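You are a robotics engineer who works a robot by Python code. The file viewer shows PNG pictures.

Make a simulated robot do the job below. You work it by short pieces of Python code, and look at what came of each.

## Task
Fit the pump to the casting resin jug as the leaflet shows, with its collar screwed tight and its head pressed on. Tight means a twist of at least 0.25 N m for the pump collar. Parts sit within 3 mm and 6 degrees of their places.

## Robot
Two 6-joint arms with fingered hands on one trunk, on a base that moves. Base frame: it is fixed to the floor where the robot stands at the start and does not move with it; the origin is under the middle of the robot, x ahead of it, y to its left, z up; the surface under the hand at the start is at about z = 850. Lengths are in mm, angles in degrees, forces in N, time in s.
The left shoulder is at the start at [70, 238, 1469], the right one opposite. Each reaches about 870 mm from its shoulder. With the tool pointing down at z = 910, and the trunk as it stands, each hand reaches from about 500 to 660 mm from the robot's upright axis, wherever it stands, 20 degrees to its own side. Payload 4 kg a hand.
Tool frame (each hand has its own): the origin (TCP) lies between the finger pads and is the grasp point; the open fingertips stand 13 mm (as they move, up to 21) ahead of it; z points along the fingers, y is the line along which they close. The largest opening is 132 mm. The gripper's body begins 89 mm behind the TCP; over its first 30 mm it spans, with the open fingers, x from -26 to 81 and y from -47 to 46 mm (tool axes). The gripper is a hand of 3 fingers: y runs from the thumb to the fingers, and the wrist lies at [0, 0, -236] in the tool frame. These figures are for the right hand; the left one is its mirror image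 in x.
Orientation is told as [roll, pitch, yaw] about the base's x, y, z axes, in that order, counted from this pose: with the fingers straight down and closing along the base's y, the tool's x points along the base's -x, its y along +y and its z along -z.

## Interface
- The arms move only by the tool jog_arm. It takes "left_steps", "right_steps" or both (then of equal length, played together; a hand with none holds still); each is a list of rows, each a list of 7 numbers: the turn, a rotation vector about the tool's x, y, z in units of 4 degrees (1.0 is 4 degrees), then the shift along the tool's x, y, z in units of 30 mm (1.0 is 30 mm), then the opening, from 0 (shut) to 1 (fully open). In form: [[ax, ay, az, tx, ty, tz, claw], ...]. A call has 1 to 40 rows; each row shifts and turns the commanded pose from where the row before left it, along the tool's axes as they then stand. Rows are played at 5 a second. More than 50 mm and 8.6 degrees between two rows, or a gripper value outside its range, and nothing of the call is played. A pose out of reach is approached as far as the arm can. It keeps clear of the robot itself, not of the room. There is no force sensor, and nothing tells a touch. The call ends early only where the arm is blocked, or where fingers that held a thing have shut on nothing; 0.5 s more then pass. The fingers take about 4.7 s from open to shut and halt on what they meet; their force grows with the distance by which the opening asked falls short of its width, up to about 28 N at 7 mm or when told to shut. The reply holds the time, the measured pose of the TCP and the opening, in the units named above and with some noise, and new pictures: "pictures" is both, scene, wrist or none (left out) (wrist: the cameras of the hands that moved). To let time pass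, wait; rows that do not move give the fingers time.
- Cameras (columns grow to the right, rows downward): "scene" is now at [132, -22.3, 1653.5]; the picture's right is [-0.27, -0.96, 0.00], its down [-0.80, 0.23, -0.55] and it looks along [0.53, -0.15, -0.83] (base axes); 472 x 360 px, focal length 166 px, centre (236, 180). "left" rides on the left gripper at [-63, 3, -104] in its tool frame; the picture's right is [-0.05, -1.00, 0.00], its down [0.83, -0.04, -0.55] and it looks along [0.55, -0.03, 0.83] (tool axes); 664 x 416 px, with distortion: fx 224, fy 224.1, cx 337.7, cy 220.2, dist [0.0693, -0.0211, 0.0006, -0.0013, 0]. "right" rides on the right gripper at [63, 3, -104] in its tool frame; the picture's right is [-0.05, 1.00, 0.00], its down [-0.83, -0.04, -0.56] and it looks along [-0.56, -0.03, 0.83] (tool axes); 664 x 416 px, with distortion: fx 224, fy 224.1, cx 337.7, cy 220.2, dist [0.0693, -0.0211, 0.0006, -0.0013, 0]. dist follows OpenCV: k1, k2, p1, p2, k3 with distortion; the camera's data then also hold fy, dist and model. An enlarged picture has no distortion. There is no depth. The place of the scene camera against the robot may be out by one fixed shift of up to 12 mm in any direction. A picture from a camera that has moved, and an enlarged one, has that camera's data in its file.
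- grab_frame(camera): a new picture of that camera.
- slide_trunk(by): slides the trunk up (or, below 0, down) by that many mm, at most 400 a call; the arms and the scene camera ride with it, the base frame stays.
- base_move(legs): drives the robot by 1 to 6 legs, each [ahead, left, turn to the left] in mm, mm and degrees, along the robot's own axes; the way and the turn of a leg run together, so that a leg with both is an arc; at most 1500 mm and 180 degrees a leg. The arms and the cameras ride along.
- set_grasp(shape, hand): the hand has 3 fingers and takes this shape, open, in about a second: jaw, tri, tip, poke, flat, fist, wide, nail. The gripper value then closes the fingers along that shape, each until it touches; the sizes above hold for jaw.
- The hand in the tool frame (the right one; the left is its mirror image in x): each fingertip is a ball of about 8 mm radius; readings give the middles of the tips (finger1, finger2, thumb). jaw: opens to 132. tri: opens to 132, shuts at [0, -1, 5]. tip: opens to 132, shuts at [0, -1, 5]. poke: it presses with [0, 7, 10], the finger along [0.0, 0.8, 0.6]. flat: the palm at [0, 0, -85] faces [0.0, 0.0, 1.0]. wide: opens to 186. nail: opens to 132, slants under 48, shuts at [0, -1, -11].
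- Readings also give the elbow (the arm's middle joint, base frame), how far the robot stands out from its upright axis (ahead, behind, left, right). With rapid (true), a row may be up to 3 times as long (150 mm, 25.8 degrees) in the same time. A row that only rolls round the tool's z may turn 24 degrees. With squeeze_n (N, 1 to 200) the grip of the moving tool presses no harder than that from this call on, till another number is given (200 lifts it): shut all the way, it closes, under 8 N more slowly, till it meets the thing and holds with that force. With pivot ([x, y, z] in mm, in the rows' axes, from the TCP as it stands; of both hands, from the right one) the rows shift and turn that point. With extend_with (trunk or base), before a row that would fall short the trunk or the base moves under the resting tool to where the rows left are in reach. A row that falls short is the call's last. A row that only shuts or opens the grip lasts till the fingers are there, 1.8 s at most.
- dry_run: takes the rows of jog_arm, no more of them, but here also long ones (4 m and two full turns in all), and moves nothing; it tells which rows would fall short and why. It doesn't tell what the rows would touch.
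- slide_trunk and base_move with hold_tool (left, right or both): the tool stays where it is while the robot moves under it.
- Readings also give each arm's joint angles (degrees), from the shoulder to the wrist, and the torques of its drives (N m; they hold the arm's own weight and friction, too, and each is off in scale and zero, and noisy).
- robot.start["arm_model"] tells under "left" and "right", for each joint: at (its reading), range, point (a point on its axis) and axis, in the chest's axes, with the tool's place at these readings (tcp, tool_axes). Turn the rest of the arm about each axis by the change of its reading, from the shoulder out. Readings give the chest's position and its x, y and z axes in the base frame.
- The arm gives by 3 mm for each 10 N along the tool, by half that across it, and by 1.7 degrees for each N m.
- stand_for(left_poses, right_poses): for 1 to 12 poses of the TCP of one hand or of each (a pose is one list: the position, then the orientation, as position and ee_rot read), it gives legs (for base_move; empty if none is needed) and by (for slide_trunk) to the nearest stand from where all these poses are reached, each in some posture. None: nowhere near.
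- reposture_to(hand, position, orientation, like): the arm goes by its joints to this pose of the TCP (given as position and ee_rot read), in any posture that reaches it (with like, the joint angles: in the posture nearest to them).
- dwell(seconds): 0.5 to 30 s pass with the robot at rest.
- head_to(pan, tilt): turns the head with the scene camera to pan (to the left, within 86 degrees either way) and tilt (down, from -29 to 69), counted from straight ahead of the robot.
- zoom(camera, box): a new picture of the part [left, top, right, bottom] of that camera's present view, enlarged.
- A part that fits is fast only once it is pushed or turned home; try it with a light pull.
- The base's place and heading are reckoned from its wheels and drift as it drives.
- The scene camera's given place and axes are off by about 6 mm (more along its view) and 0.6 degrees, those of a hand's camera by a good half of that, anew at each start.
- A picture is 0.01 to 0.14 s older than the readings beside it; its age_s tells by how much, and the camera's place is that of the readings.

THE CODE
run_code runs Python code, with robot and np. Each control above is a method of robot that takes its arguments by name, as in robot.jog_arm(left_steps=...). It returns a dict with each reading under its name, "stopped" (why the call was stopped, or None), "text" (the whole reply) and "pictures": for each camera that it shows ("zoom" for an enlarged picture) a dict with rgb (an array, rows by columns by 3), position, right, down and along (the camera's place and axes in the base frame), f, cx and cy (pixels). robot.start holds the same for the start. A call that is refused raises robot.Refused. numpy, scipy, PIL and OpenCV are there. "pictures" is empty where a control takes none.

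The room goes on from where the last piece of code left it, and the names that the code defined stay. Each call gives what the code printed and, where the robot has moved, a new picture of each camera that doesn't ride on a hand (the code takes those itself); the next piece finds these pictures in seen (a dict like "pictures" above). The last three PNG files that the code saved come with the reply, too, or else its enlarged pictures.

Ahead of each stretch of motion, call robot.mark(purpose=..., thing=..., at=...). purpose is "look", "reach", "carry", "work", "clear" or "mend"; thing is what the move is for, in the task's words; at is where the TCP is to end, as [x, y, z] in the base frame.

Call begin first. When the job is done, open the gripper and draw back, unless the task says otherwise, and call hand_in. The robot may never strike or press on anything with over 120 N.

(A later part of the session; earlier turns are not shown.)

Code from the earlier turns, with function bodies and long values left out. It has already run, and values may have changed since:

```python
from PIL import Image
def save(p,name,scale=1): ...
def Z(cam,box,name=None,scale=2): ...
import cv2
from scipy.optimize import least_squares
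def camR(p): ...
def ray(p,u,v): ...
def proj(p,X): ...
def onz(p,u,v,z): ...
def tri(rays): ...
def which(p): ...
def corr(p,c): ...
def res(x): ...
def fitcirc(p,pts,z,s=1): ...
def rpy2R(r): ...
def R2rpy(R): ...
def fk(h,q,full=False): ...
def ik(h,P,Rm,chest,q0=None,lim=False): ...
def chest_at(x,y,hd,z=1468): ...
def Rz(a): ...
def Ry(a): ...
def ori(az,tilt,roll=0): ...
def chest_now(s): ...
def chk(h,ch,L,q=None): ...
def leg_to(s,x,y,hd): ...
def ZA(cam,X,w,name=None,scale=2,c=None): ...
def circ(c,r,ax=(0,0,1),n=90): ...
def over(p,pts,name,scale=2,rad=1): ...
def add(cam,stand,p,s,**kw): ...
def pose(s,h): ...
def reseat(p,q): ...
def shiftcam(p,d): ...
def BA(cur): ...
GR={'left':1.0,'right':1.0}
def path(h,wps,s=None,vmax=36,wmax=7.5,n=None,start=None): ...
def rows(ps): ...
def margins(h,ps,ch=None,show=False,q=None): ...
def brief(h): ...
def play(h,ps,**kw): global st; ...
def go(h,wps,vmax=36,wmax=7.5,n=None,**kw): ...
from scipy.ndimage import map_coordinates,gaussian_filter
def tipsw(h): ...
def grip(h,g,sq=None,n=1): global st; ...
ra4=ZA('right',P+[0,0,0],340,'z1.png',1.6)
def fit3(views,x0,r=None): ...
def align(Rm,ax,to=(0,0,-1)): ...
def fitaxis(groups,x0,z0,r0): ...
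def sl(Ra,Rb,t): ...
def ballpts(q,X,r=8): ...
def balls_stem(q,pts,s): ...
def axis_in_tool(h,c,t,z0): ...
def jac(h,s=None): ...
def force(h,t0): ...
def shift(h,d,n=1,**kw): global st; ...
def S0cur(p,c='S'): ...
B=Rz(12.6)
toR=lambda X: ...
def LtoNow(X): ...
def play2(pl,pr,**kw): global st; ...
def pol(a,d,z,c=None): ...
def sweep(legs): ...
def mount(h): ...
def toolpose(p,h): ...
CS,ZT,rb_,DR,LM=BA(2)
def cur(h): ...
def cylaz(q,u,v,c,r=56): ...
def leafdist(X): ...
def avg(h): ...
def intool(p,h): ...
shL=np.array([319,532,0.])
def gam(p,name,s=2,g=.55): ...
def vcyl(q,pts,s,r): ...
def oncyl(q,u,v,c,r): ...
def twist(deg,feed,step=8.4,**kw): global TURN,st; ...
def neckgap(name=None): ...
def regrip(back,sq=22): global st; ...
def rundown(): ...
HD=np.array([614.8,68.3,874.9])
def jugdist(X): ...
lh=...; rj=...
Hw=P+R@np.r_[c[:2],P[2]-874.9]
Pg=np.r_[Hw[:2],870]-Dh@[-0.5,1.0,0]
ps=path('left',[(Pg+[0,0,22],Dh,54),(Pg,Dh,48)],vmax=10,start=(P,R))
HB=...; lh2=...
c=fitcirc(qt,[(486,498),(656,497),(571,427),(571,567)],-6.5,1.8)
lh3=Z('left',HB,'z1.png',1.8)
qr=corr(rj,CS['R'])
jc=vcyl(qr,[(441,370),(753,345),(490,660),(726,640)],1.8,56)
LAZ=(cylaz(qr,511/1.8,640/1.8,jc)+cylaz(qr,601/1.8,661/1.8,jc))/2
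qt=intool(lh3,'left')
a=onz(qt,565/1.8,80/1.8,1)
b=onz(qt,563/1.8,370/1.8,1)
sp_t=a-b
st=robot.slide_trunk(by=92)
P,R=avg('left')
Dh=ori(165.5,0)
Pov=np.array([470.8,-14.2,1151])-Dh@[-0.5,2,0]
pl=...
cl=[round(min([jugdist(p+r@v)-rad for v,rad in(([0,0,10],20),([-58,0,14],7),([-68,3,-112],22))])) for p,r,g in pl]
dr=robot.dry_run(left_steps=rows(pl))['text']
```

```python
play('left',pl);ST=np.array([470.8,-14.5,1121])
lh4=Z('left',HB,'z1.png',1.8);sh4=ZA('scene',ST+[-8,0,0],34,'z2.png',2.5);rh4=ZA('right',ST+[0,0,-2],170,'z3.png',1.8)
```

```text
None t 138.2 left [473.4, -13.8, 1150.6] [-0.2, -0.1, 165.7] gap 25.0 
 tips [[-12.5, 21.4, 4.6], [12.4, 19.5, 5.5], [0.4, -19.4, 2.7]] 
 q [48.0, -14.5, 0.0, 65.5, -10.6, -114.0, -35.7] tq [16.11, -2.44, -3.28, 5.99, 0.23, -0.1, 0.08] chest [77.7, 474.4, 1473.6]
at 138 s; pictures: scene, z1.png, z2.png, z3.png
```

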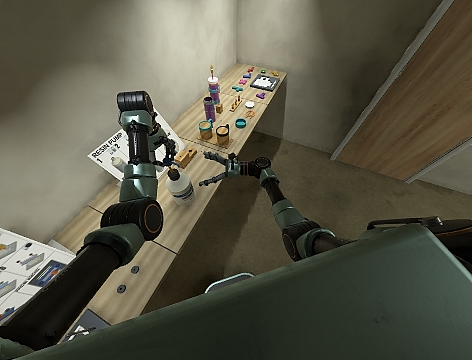

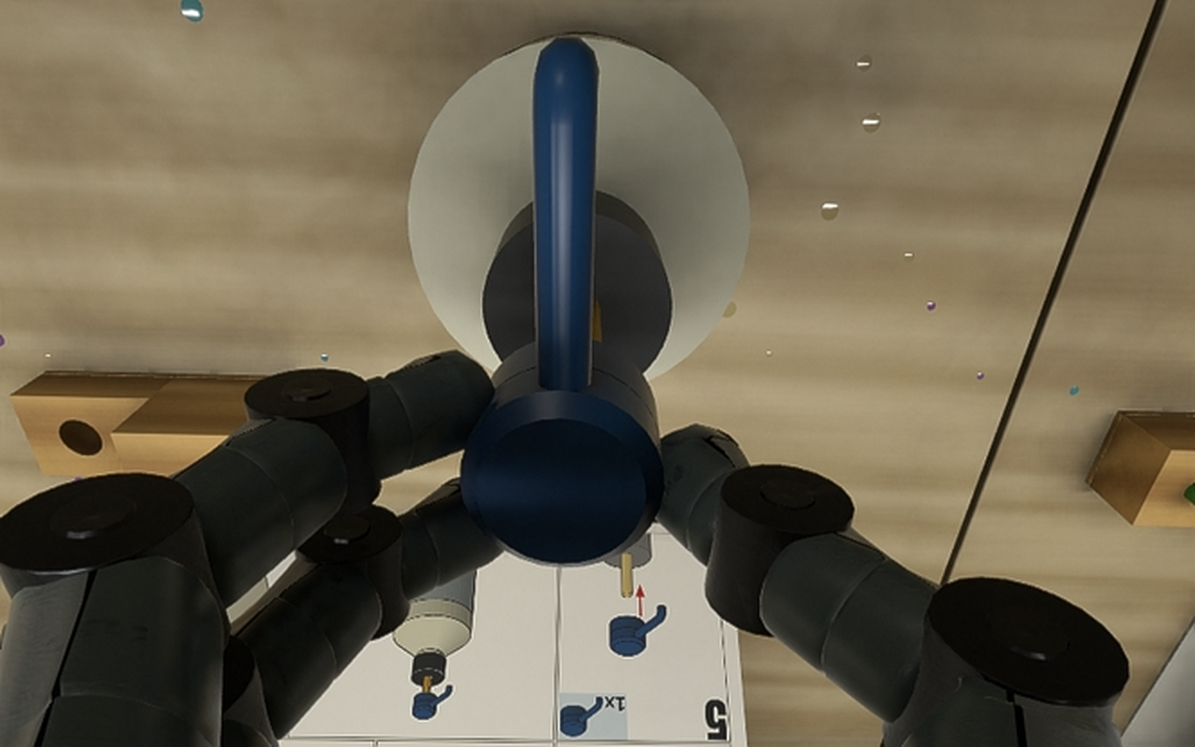

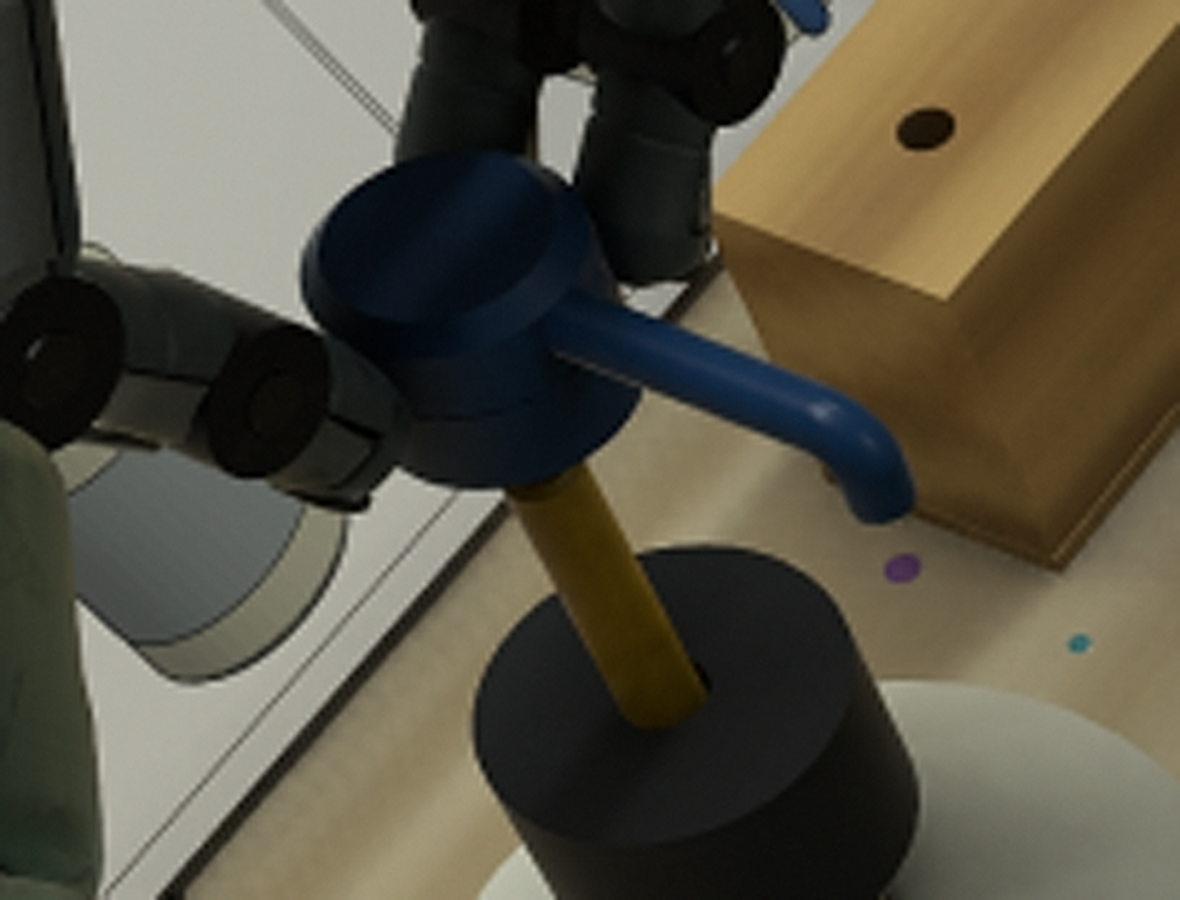

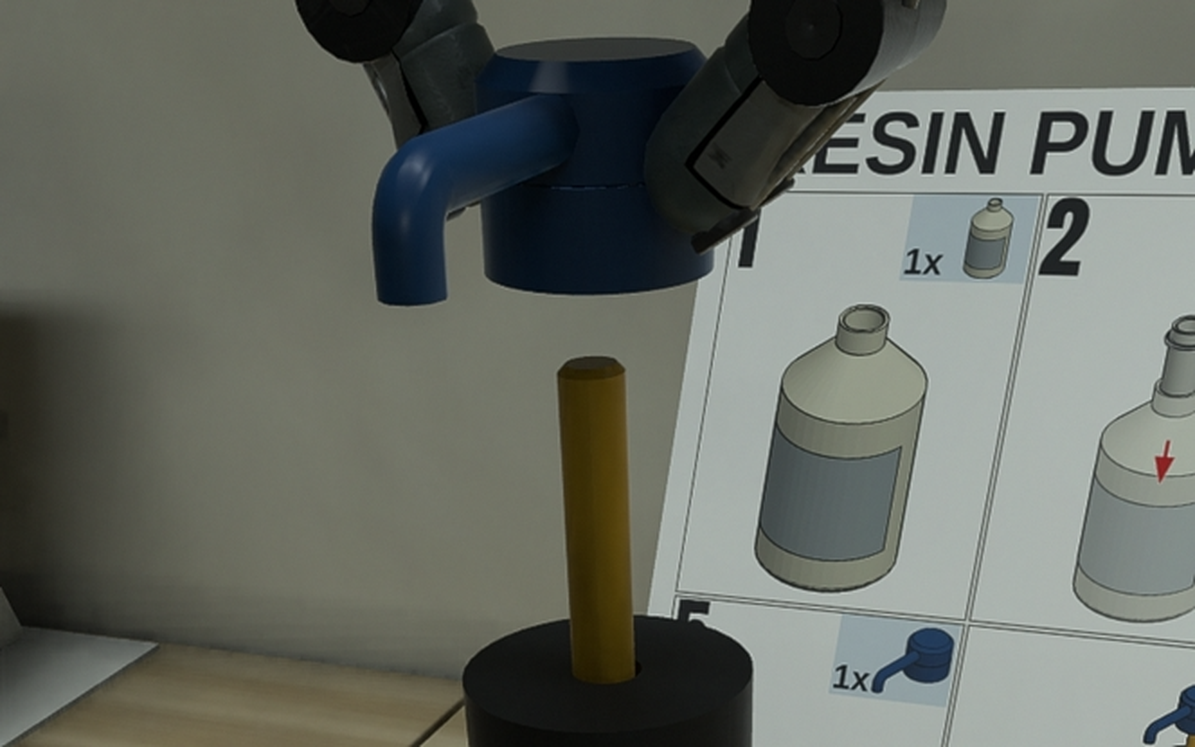

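```python
def headfit(qr,qs,colR,colS,stemG,circs,sil):
    cR=fitcirc(qr,colR,1075,1.8);vR=vcyl(qr,colR[:2],1.8,23.5);cS=fitcirc(qs,colS,1075,2.5)
    zc=tri([ray(qr,*(np.mean(colR[:2],0)/1.8)),(np.r_[vR,0],np.array([0,0,1.]))])[0][2]
    cS=fitcirc(qs,colS,zc,2.5);print('collar',vR,zc,cS)
    q2=dict(qs);q2['position']=qs['position']+np.r_[vR-cS[:2],0];cam={'r':(qr,1.8),'s':(q2,2.5)}
    c,t,r,e=fitaxis([(0,cam[k][0],p,cam[k][1]) for k,p in stemG],vR,zc+46,[5]);print('stem',c,t,r,e)
    def f(x):
        a=np.array([x[3],x[4],1]);a/=np.linalg.norm(a);out=[]
        for k,hh,dr_,pts in circs:
            for u,v in pts:
                q,s=cam[k];uv=proj(q,circ(x[:3]+a*hh*x[6],x[5]-dr_,a,1440))*s;d=np.linalg.norm(uv-[u,v],axis=1);i=d.argmin();tg=uv[(i+1)%1440]-uv[i-1];tg/=np.linalg.norm(tg);w=np.array([u,v])-uv[i];out.append(tg[0]*w[1]-tg[1]*w[0])
        for k,pts in sil:
            for u,v in pts:
                o,d=ray(cam[k][0],u/cam[k][1],v/cam[k][1]);n=np.cross(a,d);out.append(7*(abs(n@(o-x[:3]))/np.linalg.norm(n)-x[5]))
        return out
    s=least_squares(f,[c[0],c[1],st['left_position'][2]-18,0,0,16,25],x_scale=[1,1,1,.02,.02,1,1]);print('head',s.x[:3],np.degrees(s.x[3:5]),s.x[5:],s.fun.round(1))
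    return c,t,s.x,zc
qr=corr(rh4,CS['R']);qs=corr(sh4,CS['S'])
c,t,hx,zc=headfit(qr,qs,[(462,680),(753,667),(608,733)],[(474,718),(853,668),(710,545),(620,843),(520,812),(800,765)],
 [('r',[(557,378),(572,670),(625,375),(635,668)]),('s',[(507,492),(622,712),(585,465),(706,690)])],
 [('s',1,3,[(320,255),(555,215),(462,151),(412,322)]),('s',0,0,[(400,465),(475,489),(560,474),(615,437),(641,388)]),('r',1,3,[(498,52),(693,46),(600,37),(595,60)]),('r',0,0,[(520,288),(600,294),(680,285)])],
 [('r',[(476,85),(484,266),(709,66),(714,260)]),('s',[(308,305),(586,212)])])
print(tri([ray(qr,591/1.8,363/1.8),(np.r_[c,0],np.array([0,0,1.]))]))
P,R=avg('left');qt=intool(lh4,'left')
print('top',fitcirc(qt,[(475,492),(645,490),(560,419),(560,562)],-6.3,1.8),'bottom',fitcirc(qt,[(500,368),(520,351),(615,349),(642,375),(534,345),(594,342)],18.7,1.8),'collar',fitcirc(qt,[(482,303),(672,303),(600,212),(530,222),(505,358),(648,368)],P[2]-1074.5,1.8))
```

```text
collar [470.46 -14.24] 1071.995039062083 [469.74 -13.88  23.16]
stem [470.44 -13.57] [-0.05  0.14] [4.94] 0.29901463305350795
head [ 469.88  -15.06 1131.99] [-0.86 -0.68] [15.86 26.03] [-0.6  1.2 -2.7  2.   1.4  2.1  3.8  2.9 -3.  -0.6  3.3  2.8 -1.4 -4.4 -1.6  0.7 -5.5 -1.6 -3.5  3.2 -0.3 -1.2]
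(array([ 470.45,  -13.61, 1119.54]), [0.04, 0.04])
top [-1.18  2.25 13.05] bottom [-1.28  1.26 15.82] collar [-3.17  0.13 23.11]
at 138 s; pictures: none, as the robot has not moved
```

```python
P,R=avg('left');a=-np.array([np.radians(-0.7),np.radians(-1.4),1]);Rn=align(R,R.T@a/np.linalg.norm(a))
pb_=np.array([-1.2,1.3,18.7]);Xb=P+R@pb_
play('left',path('left',[(Xb+[0.4,1.45,-10]-Rn@pb_,Rn,None)],n=3,start=(P,R)))
sh5=ZA('scene',ST+[-8,0,-4],34,'z2.png',2.5);rh5=ZA('right',ST+[0,0,-6],170,'z3.png',1.8)
```

```text
None t 139.4 left [474.3, -11.5, 1141.8] [1.5, -0.1, 165.8] gap 25.0 
 tips [[-12.5, 21.4, 4.6], [12.4, 19.5, 5.5], [0.4, -19.4, 2.7]] 
 q [45.7, -14.1, 0.0, 67.9, -9.7, -112.8, -36.1] tq [16.32, -2.15, -3.2, 5.54, 0.16, 0.0, 0.1] chest [77.7, 474.5, 1473.6]
at 139 s; pictures: scene, z2.png, z3.png
```

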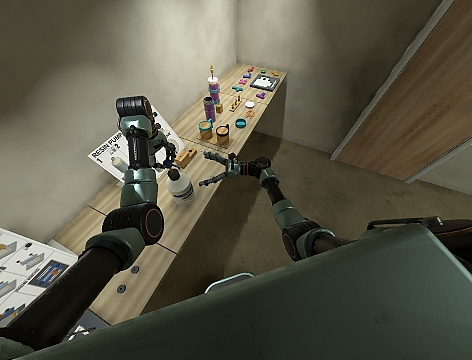

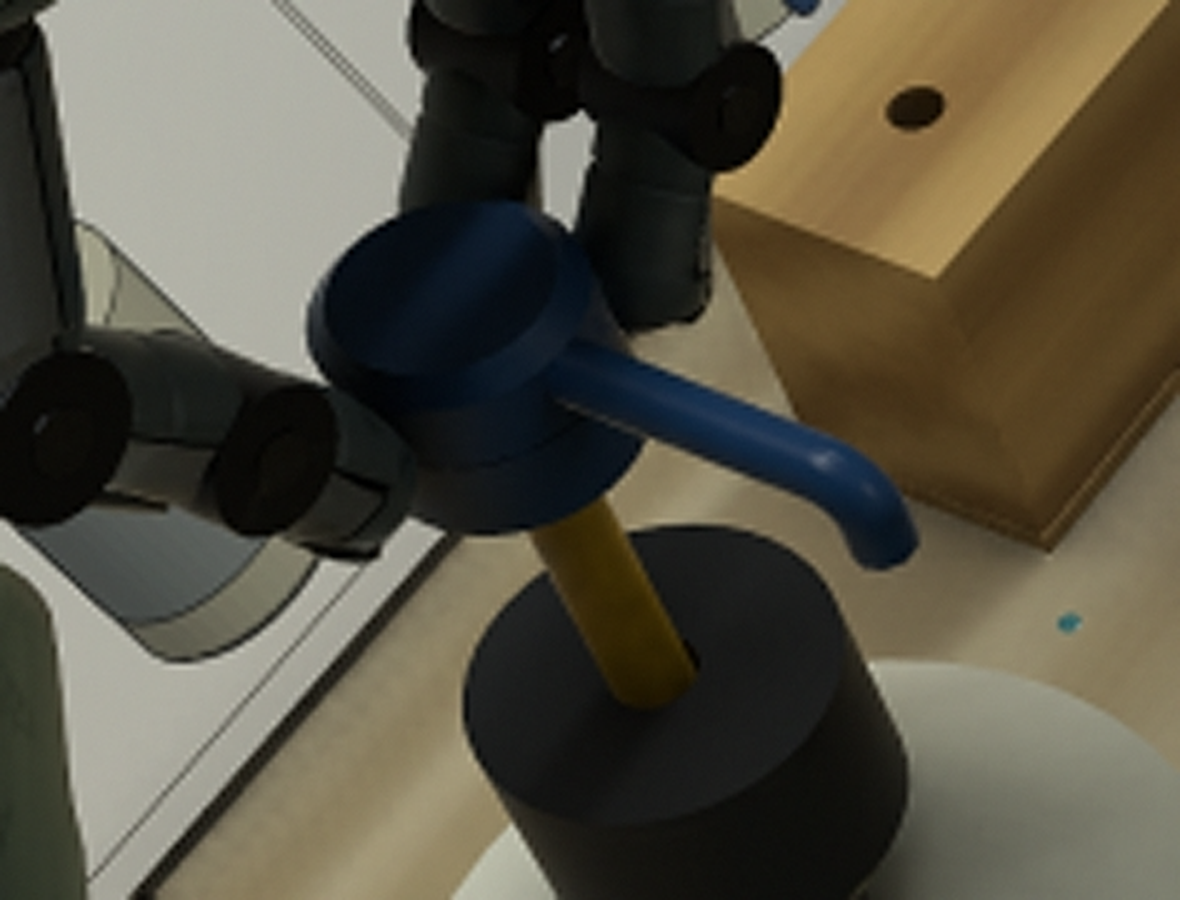

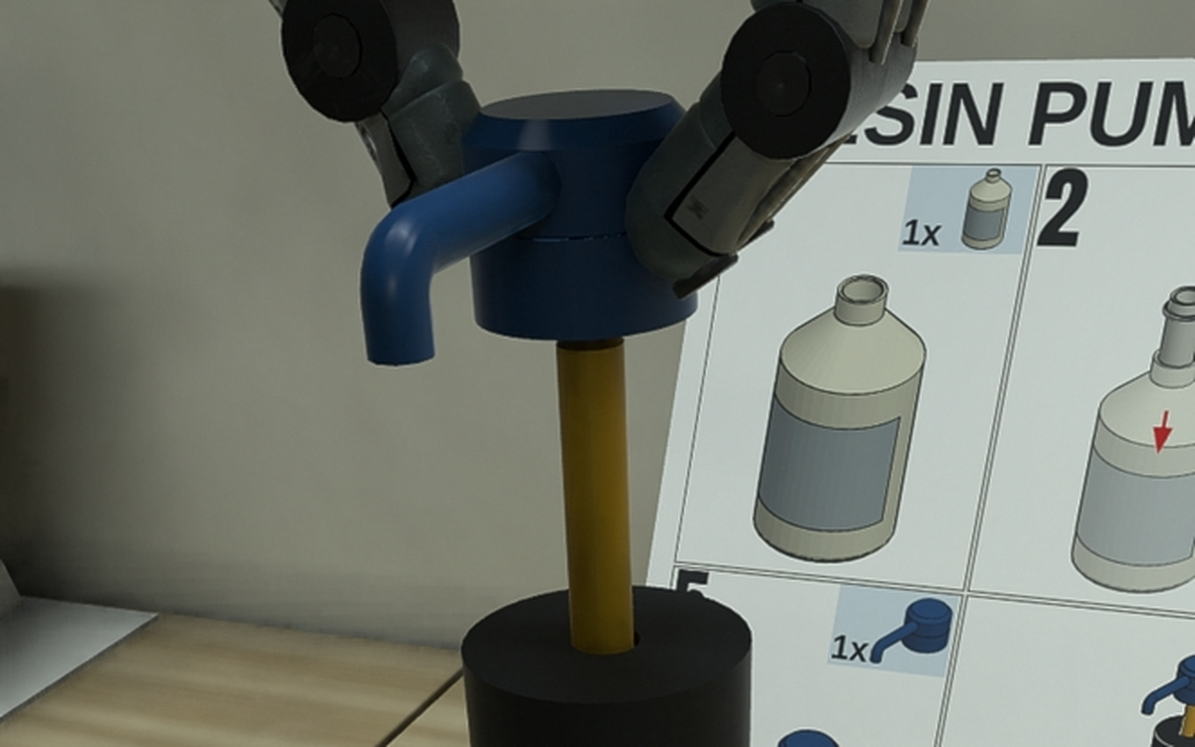

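```python
qr=corr(rh5,CS['R']);qs=corr(sh5,CS['S'])
c,t,hx,zc=headfit(qr,qs,[(461,650),(752,637),(607,703)],[(463,697),(842,647),(699,524),(609,822),(509,791),(789,744)],
 [('r',[(556,348),(571,640),(624,345),(634,638)]),('s',[(531,535),(611,691),(605,498),(695,669)])],
 [('s',1,3,[(324,308),(559,264),(470,200),(415,374)]),('s',0,0,[(412,515),(482,535),(565,518),(620,480),(644,440)]),('r',1,3,[(480,109),(674,99),(585,89),(575,117)]),('r',0,0,[(510,337),(585,340),(665,328)])],
 [('r',[(461,150),(476,320),(697,305)]),('s',[(314,358),(592,266)])])
d=c-hx[:2];print(d)
```

```text
collar [470.09 -14.33] 1072.2445011741822 [469.76 -13.77  23.15]
stem [469.8  -13.69] [-0.37  0.09] [4.97] 0.20922590658521578
head [ 470.    -13.05 1122.59] [-0.64  0.38] [16.   26.08] [-0.3  1.7 -3.3  1.5  1.4  1.9  2.1  1.6 -1.6 -0.4  2.5  2.  -2.2 -1.9 -1.5 -0.2 -2.8 -2.8  0.8 -0.6 -1.3]
[-0.19 -0.64]
at 139 s; pictures: none, as the robot has not moved
```

```python
robot.mark(purpose='work',thing='pump head',at=[474,-12,1124])
RB=[250,5,420,111]
def headz(name=None):
    p=Z('right',RB,name,1.8);q=reseat(p,qr);im=gaussian_filter(p['rgb'].astype(float),(1,1,0));bl=(im[...,2]-im[...,0])/(im.sum(2)+10)
    u=int(proj(q,[470,-13.7,1115])[0,0]);col=bl[:,u-45:u-30].mean(1);v=np.where(col>.1)[0].max()+1
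    return round(oncyl(q,u-37,v,np.array([470,-13.7]),16)[2],2)
tl0=np.array([16.3,-2.35,-3.25,5.7,0.18,-0.03,0.10]);print(headz())
for dd,n in (([-0.2,-0.7,-2],1),([0,0,-6],2),([0,0,-4],1),([0,0,-4],1),([0,0,-4],1)):
    shift('left',dd,n);F=force('left',tl0);print(st['left_position'],F,headz(),st['stopped'])
    if F[2]>5 or st['stopped']:break
headz('z3.png');lh5=Z('left',HB,'z1.png',1.8);sh5=ZA('scene',ST+[-8,0,-4],34,'z2.png',2)
```

```text
1130.43
[473.6, -13.1, 1140.3] [-0.06  0.65  0.54] 1130.43 None
[474.3, -11.7, 1135.4] [-0.09  0.46  3.11] 1130.43 None
[473.8, -12.2, 1131.5] [-0.16  0.98  5.24] 1130.43 None
at 141 s; pictures: scene, z3.png, z1.png, z2.png
```

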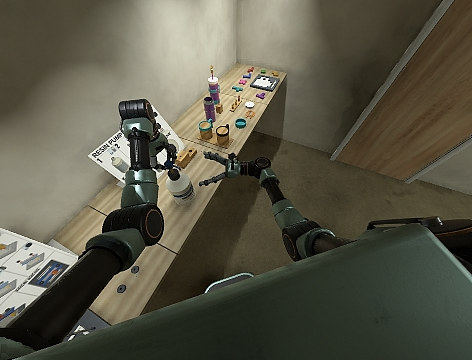

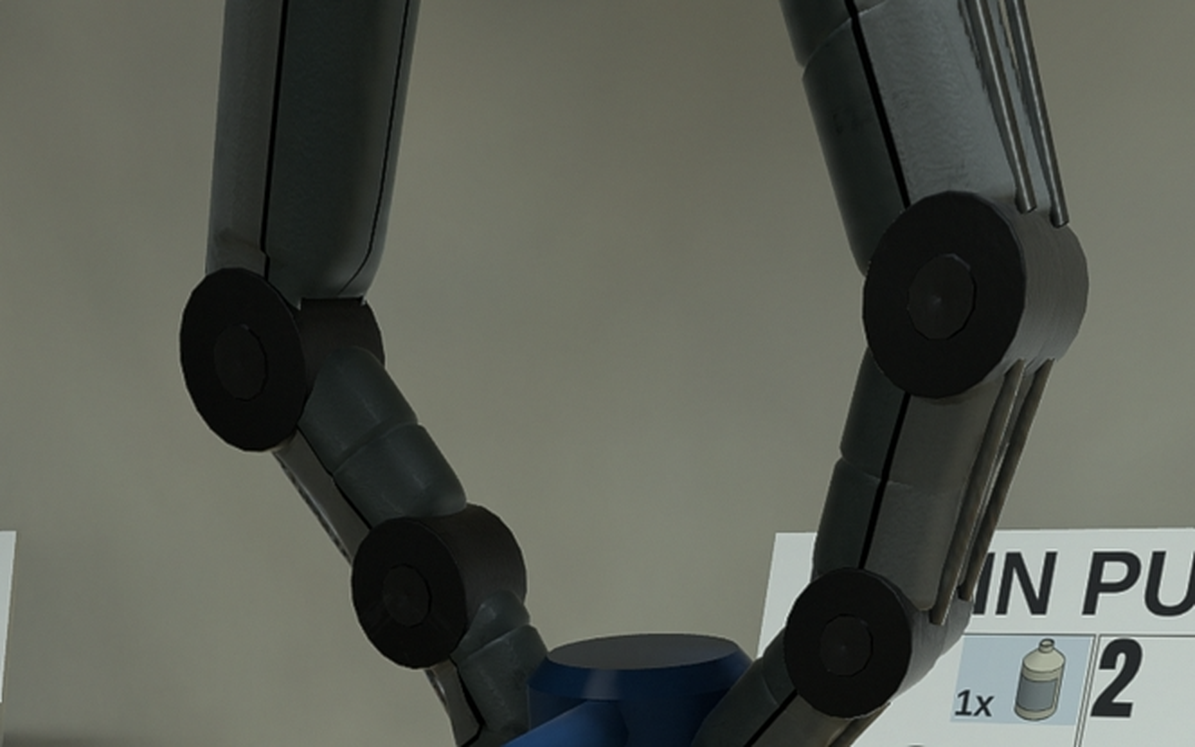

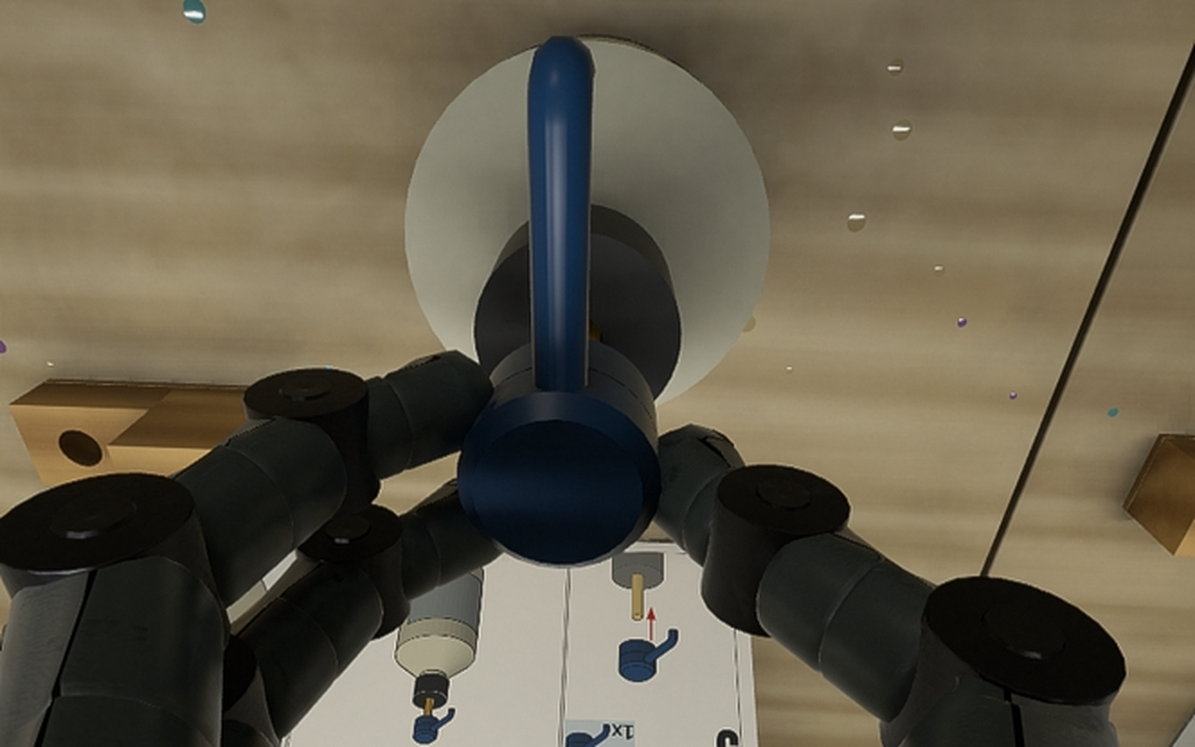

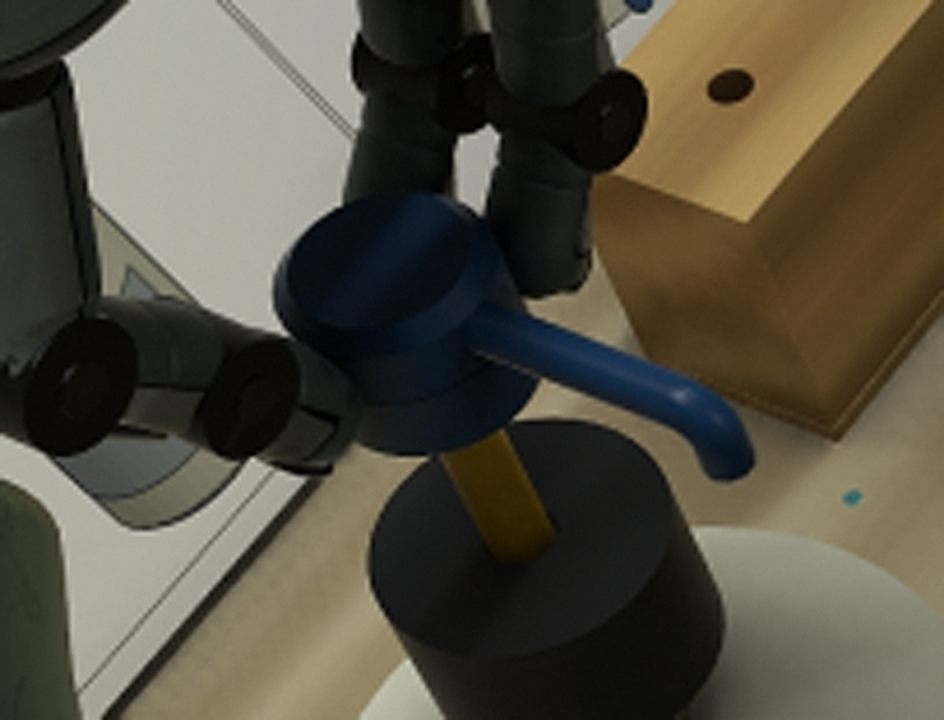

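```python
RB=[250,75,420,181]
z_=headz();print(z_)
for dz in (5,4,3,3,3,3,3):
    shift('left',[0,0,-dz],1);F=force('left',tl0);zn=headz();print(st['left_position'],F,zn,round(1119.6-zn,1),st['stopped'])
    if F[2]>19 or st['stopped']:break
headz('z3.png');lh5=Z('left',HB,'z1.png',1.8)
```

```text
1113.97
[473.1, -10.5, 1130.3] [-0.33  1.06 10.01] 1112.23 7.4 None
[475.8, -12.4, 1126.0] [-0.37  1.11 10.97] 1109.21 10.4 None
[474.4, -11.8, 1125.3] [-0.16  1.31 12.75] 1107.42 12.2 None
[474.4, -11.8, 1124.8] [-0.24  1.59 17.28] 1107.42 12.2 None
[473.9, -12.1, 1124.8] [ 0.09  2.07 21.31] 1107.42 12.2 None
at 144 s; pictures: scene, z3.png, z1.png
```

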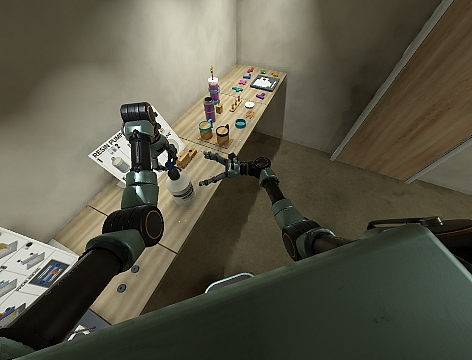

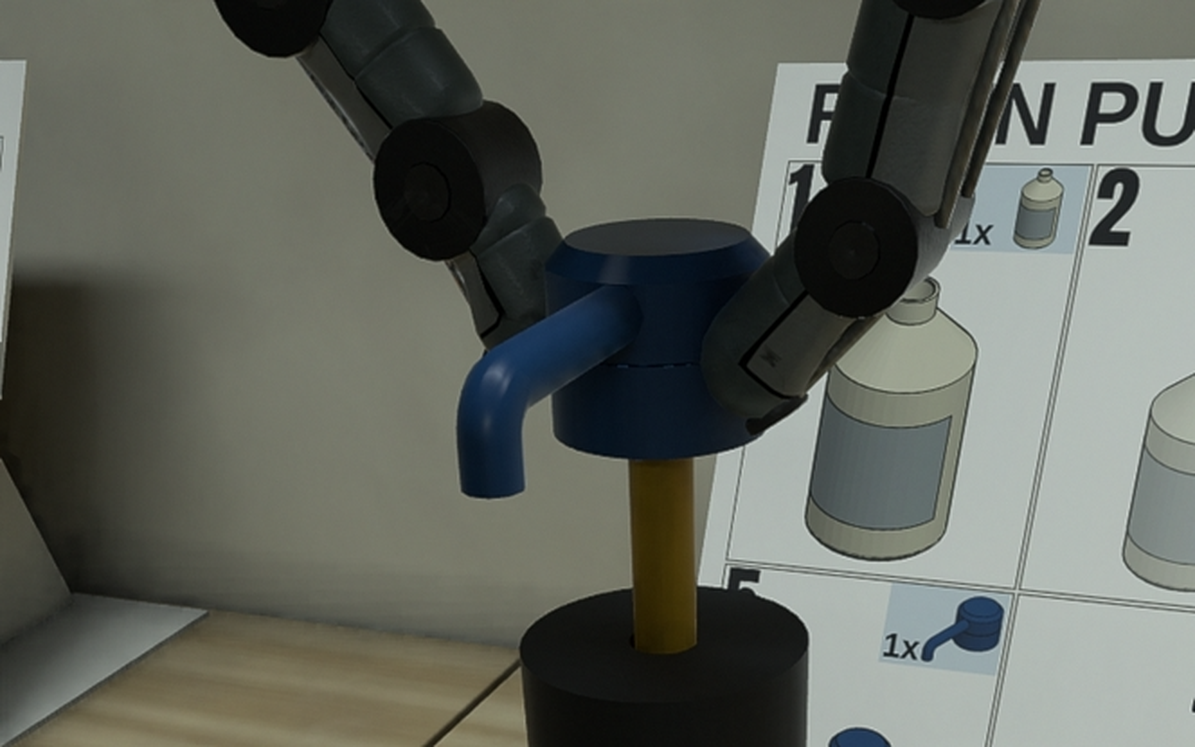

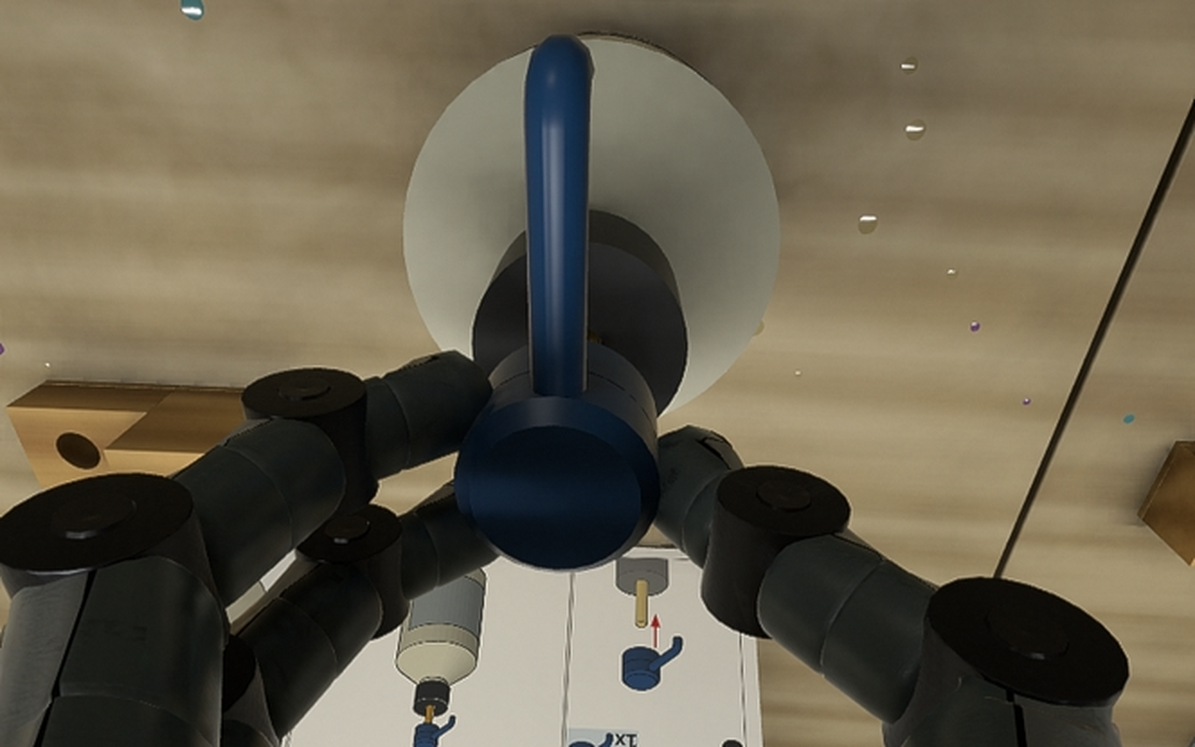

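```python
def leafpt(v,s): return B.T@np.array([672+s*np.sin(np.radians(29.8)),187-v,852+s*np.cos(np.radians(29.8))])
p=ZA('right',leafpt(200,72),110);q=corr(p,CS['R'])
V,S_=np.meshgrid(np.arange(150,250,1/6),np.arange(145,0,-1/6));X=np.array([leafpt(0,0)])+np.outer(V.ravel(),leafpt(1,0)-leafpt(0,0))+np.outer(S_.ravel(),leafpt(0,1)-leafpt(0,0))
def rect(p,q):
    uv=proj(q,X)-.5;return cv2.remap(p['rgb'].astype('uint8'),uv[:,0].reshape(V.shape).astype('float32'),uv[:,1].reshape(V.shape).astype('float32'),cv2.INTER_CUBIC)
Image.fromarray(np.hstack([rect(p,q),rect(ra4,shiftcam(corr(ra4,CS['R']),DR[1]))])).save('z1.png')
```

```text
at 144 s; pictures: z1.png
```

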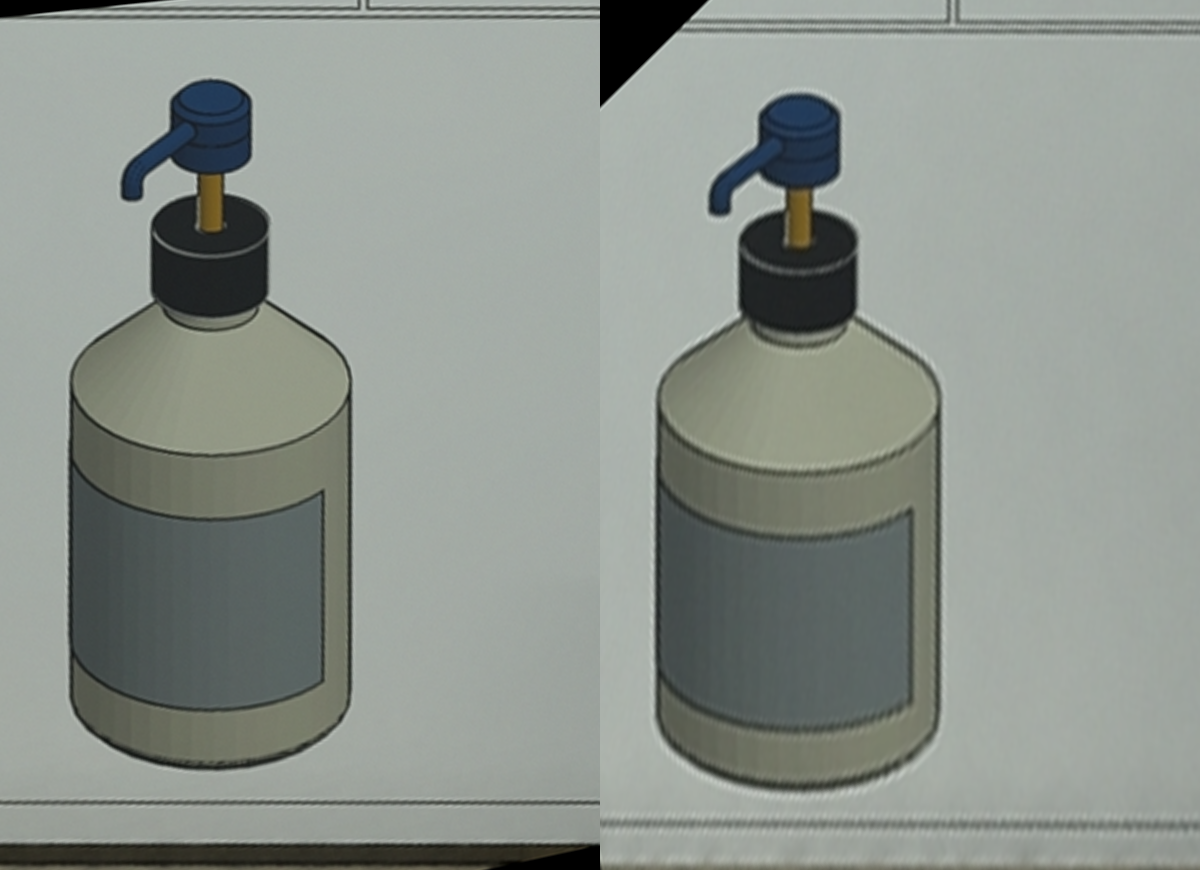

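```python
shift('left',[0,0,13],3);print(st['left_position'],force('left',tl0),headz())
shift('left',[0,0,4],1);print(st['left_position'],force('left',tl0),headz('z3.png'))
```

```text
[473.7, -12.5, 1125.3] [-0.32 -0.33  0.89] 1107.42
[473.9, -11.7, 1130.2] [ 0.06 -0.02 -0.97] 1110.73
at 146 s; pictures: scene, z3.png
```

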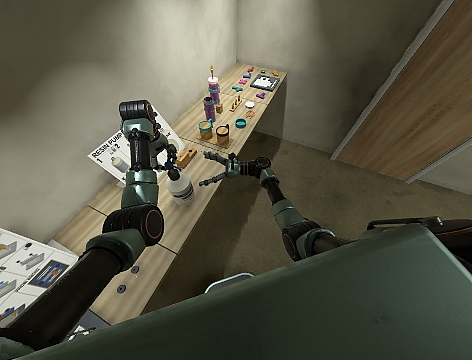

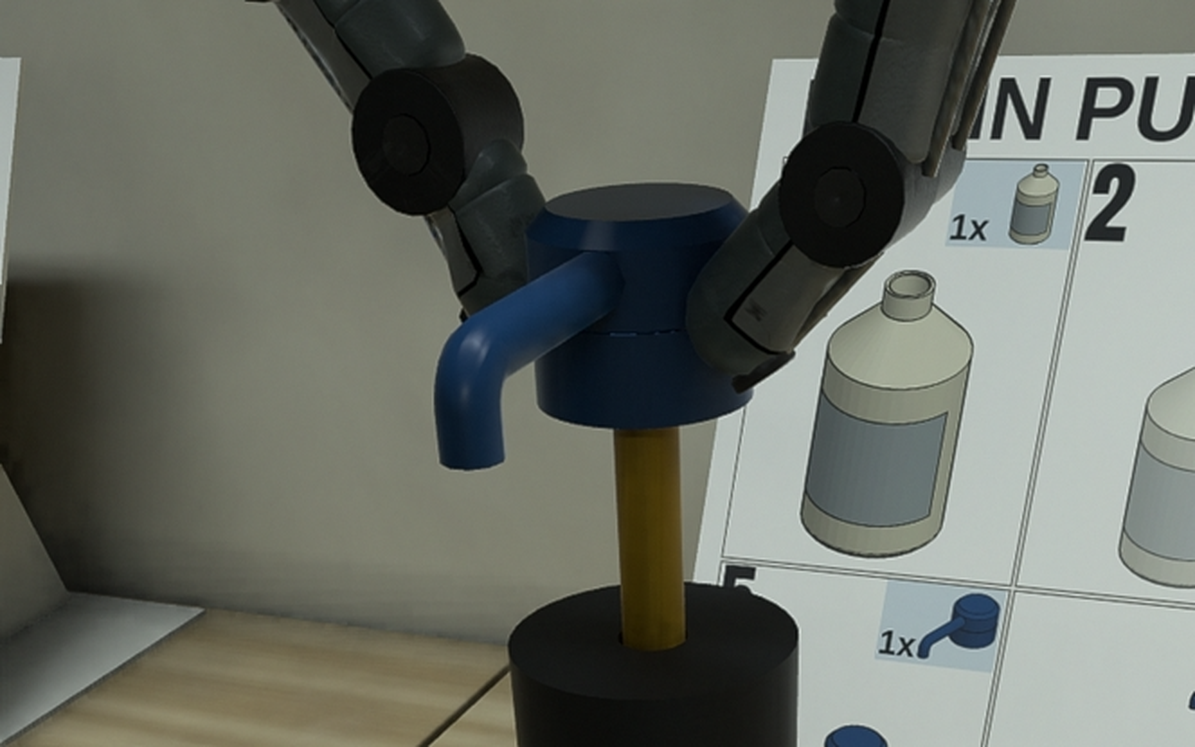

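```python
ims=[Z('right',[318,128,358,176]) for i in range(6)]
im=np.mean([p['rgb'].astype(float) for p in ims],0);stemA=im.copy()
g=im[...,0]+im[...,1];hp=g-gaussian_filter(g,(14,0.5));hp=gaussian_filter(hp,1)
Image.fromarray(np.hstack([np.clip(im*1.8,0,255)[:,200:480],np.repeat(np.clip(128+hp*25,0,255)[:,200:480,None],3,2)]).astype('uint8')).resize((1120,830)).save('z1.png')
```

```text
at 146 s; pictures: z1.png
```

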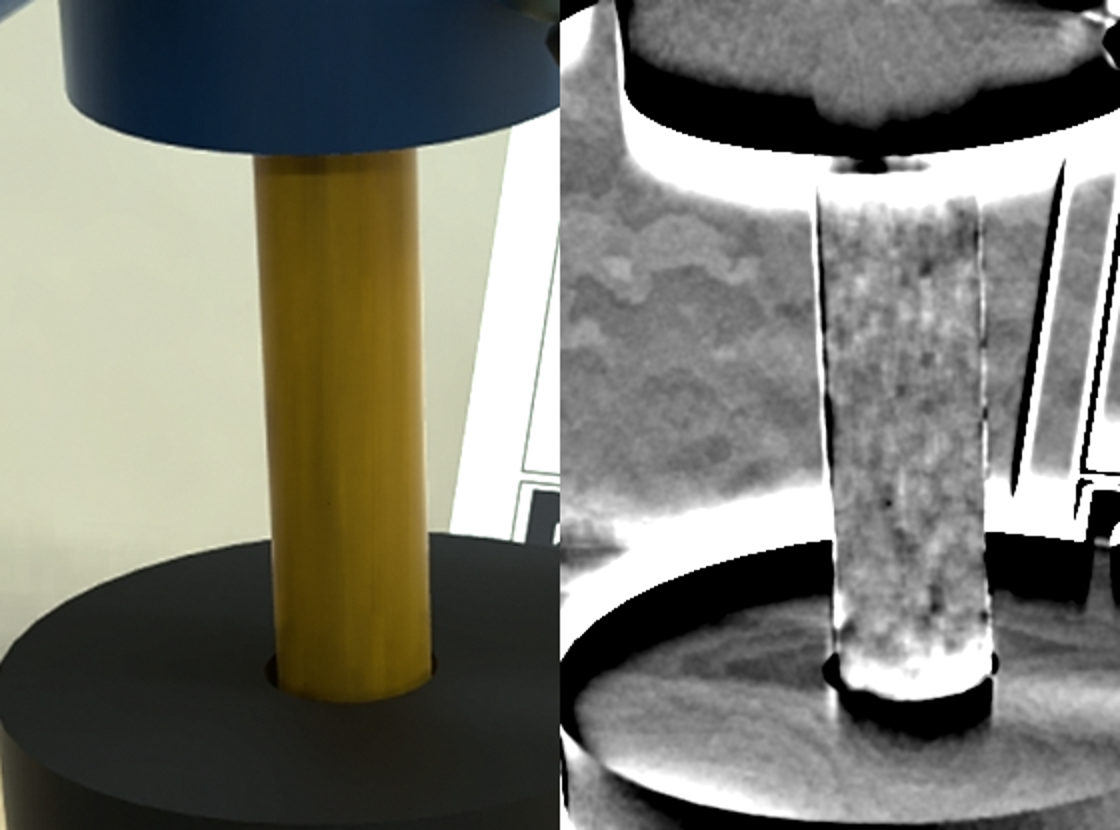

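```python
shift('left',[0,0,-4.5],1);print(st['left_position'],force('left',tl0),headz())
stemB=np.mean([Z('right',[318,128,358,176])['rgb'].astype(float) for i in range(6)],0)
def hpf(im):
    g=im[...,0]+im[...,1];return gaussian_filter(g-gaussian_filter(g,(8,0.5)),1)
A_,B_=hpf(stemA),hpf(stemB)
m=cv2.matchTemplate(B_[95:330,325:420].astype('float32'),A_[120:265,342:402].astype('float32'),cv2.TM_CCOEFF_NORMED);i=np.unravel_index(m.argmax(),m.shape)
def edge(im): 
    col=(im[...,2]-im[...,0])[:,300:320].mean(1);return np.where(col>8)[0].max()
print('grain shift px',i[0]-25,i[1]-17,'score',m.max(),'score at no shift',m[23:28].max(),'head shift px',edge(stemB)-edge(stemA))
Image.fromarray(np.hstack([np.clip(128+h*25,0,255)[:,200:480] for h in(A_,B_)]).astype('uint8')).resize((1120,830)).save('z1.png')
```

```text
[473.2, -12.3, 1126.2] [-0.06  0.03  1.58] 1107.16
grain shift px -23 -11 score 0.24702765 score at no shift -0.029802663 head shift px 32
at 147 s; pictures: scene, z1.png
```

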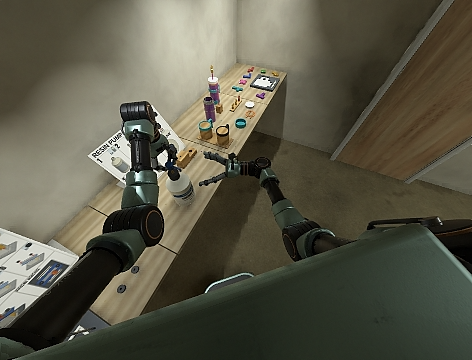

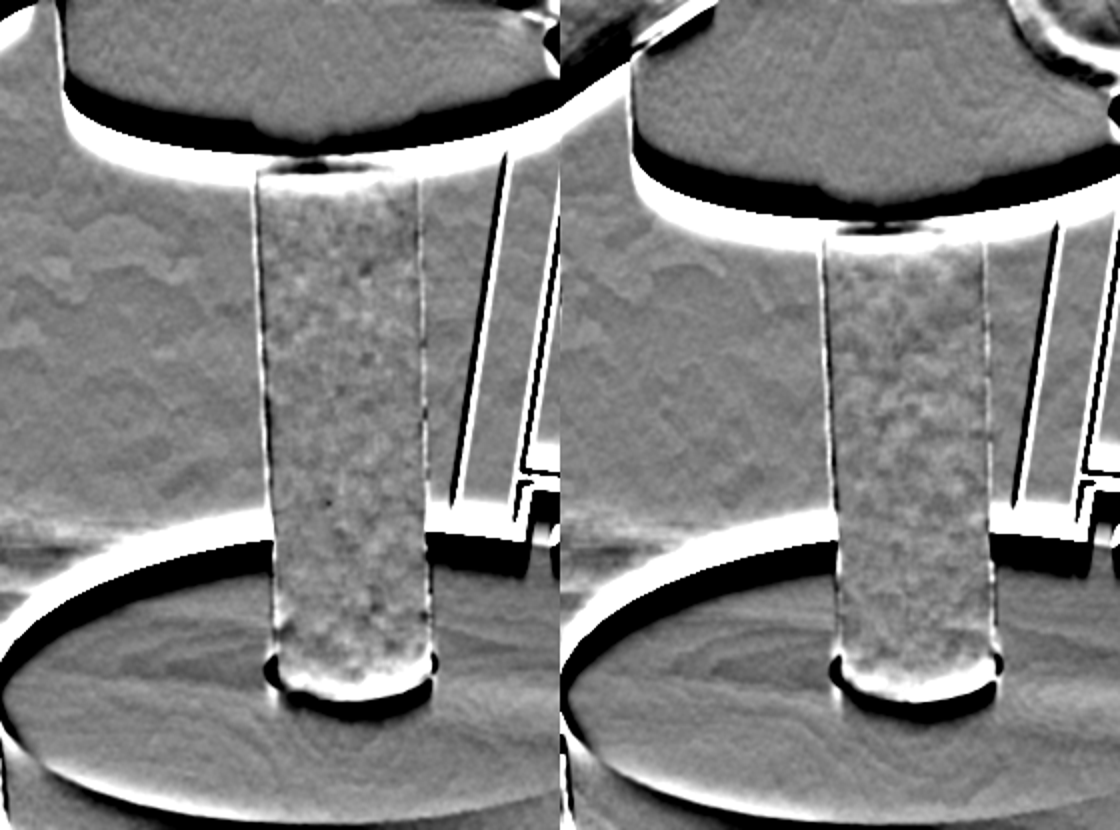

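```python
shift('left',[0,0,17],4);print(st['left_position'],force('left',tl0),headz('z3.png'));sh5=ZA('scene',ST+[-8,0,-4],34,'z2.png',2)
```

```text
[472.5, -12.7, 1141.1] [0.14 0.46 0.75] 1122.17
at 148 s; pictures: scene, z3.png, z2.png
```

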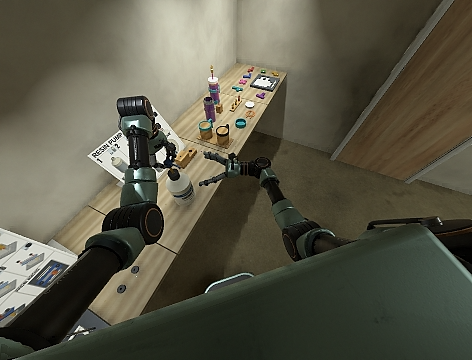

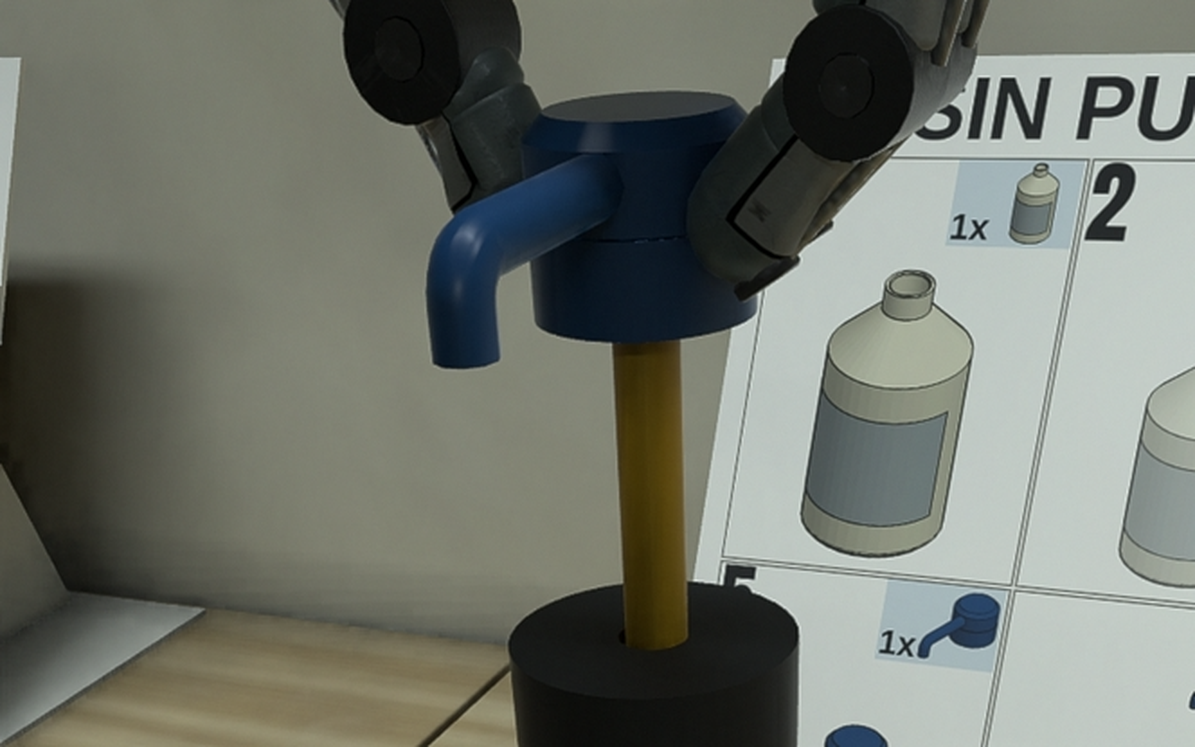

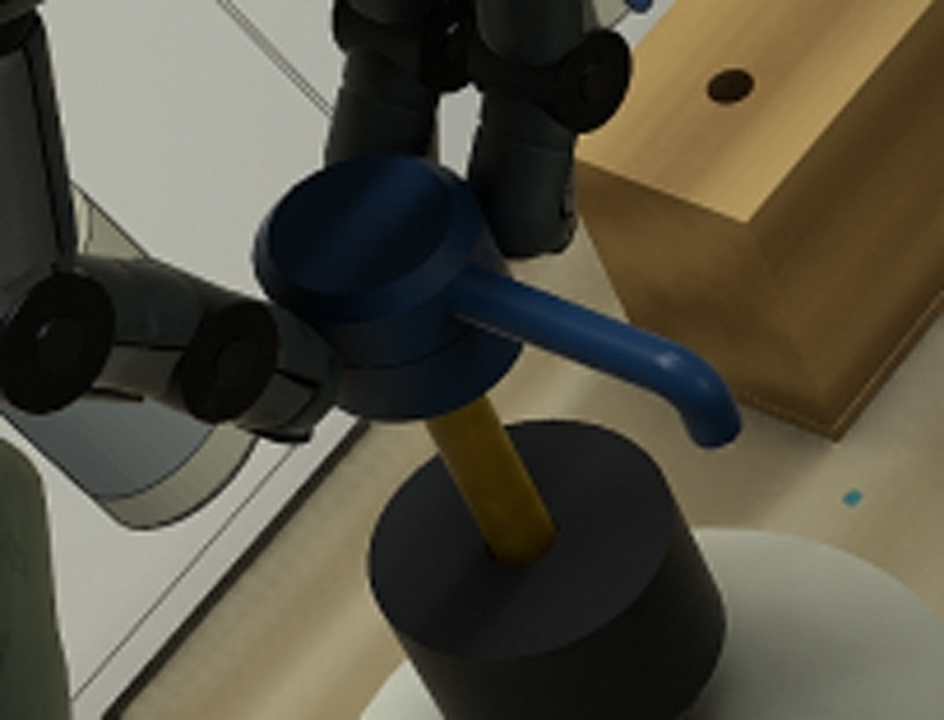

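```python
shift('left',[0,0,3.2],1);print(st['left_position'],force('left',tl0),headz('z3.png'));gam(Z('right',[312,112,364,146]),'z1.png',1.5,.6)
```

```text
[473.2, -12.8, 1144.3] [0.04 0.96 0.4 ] 1124.74
at 149 s; pictures: scene, z3.png, z1.png
```

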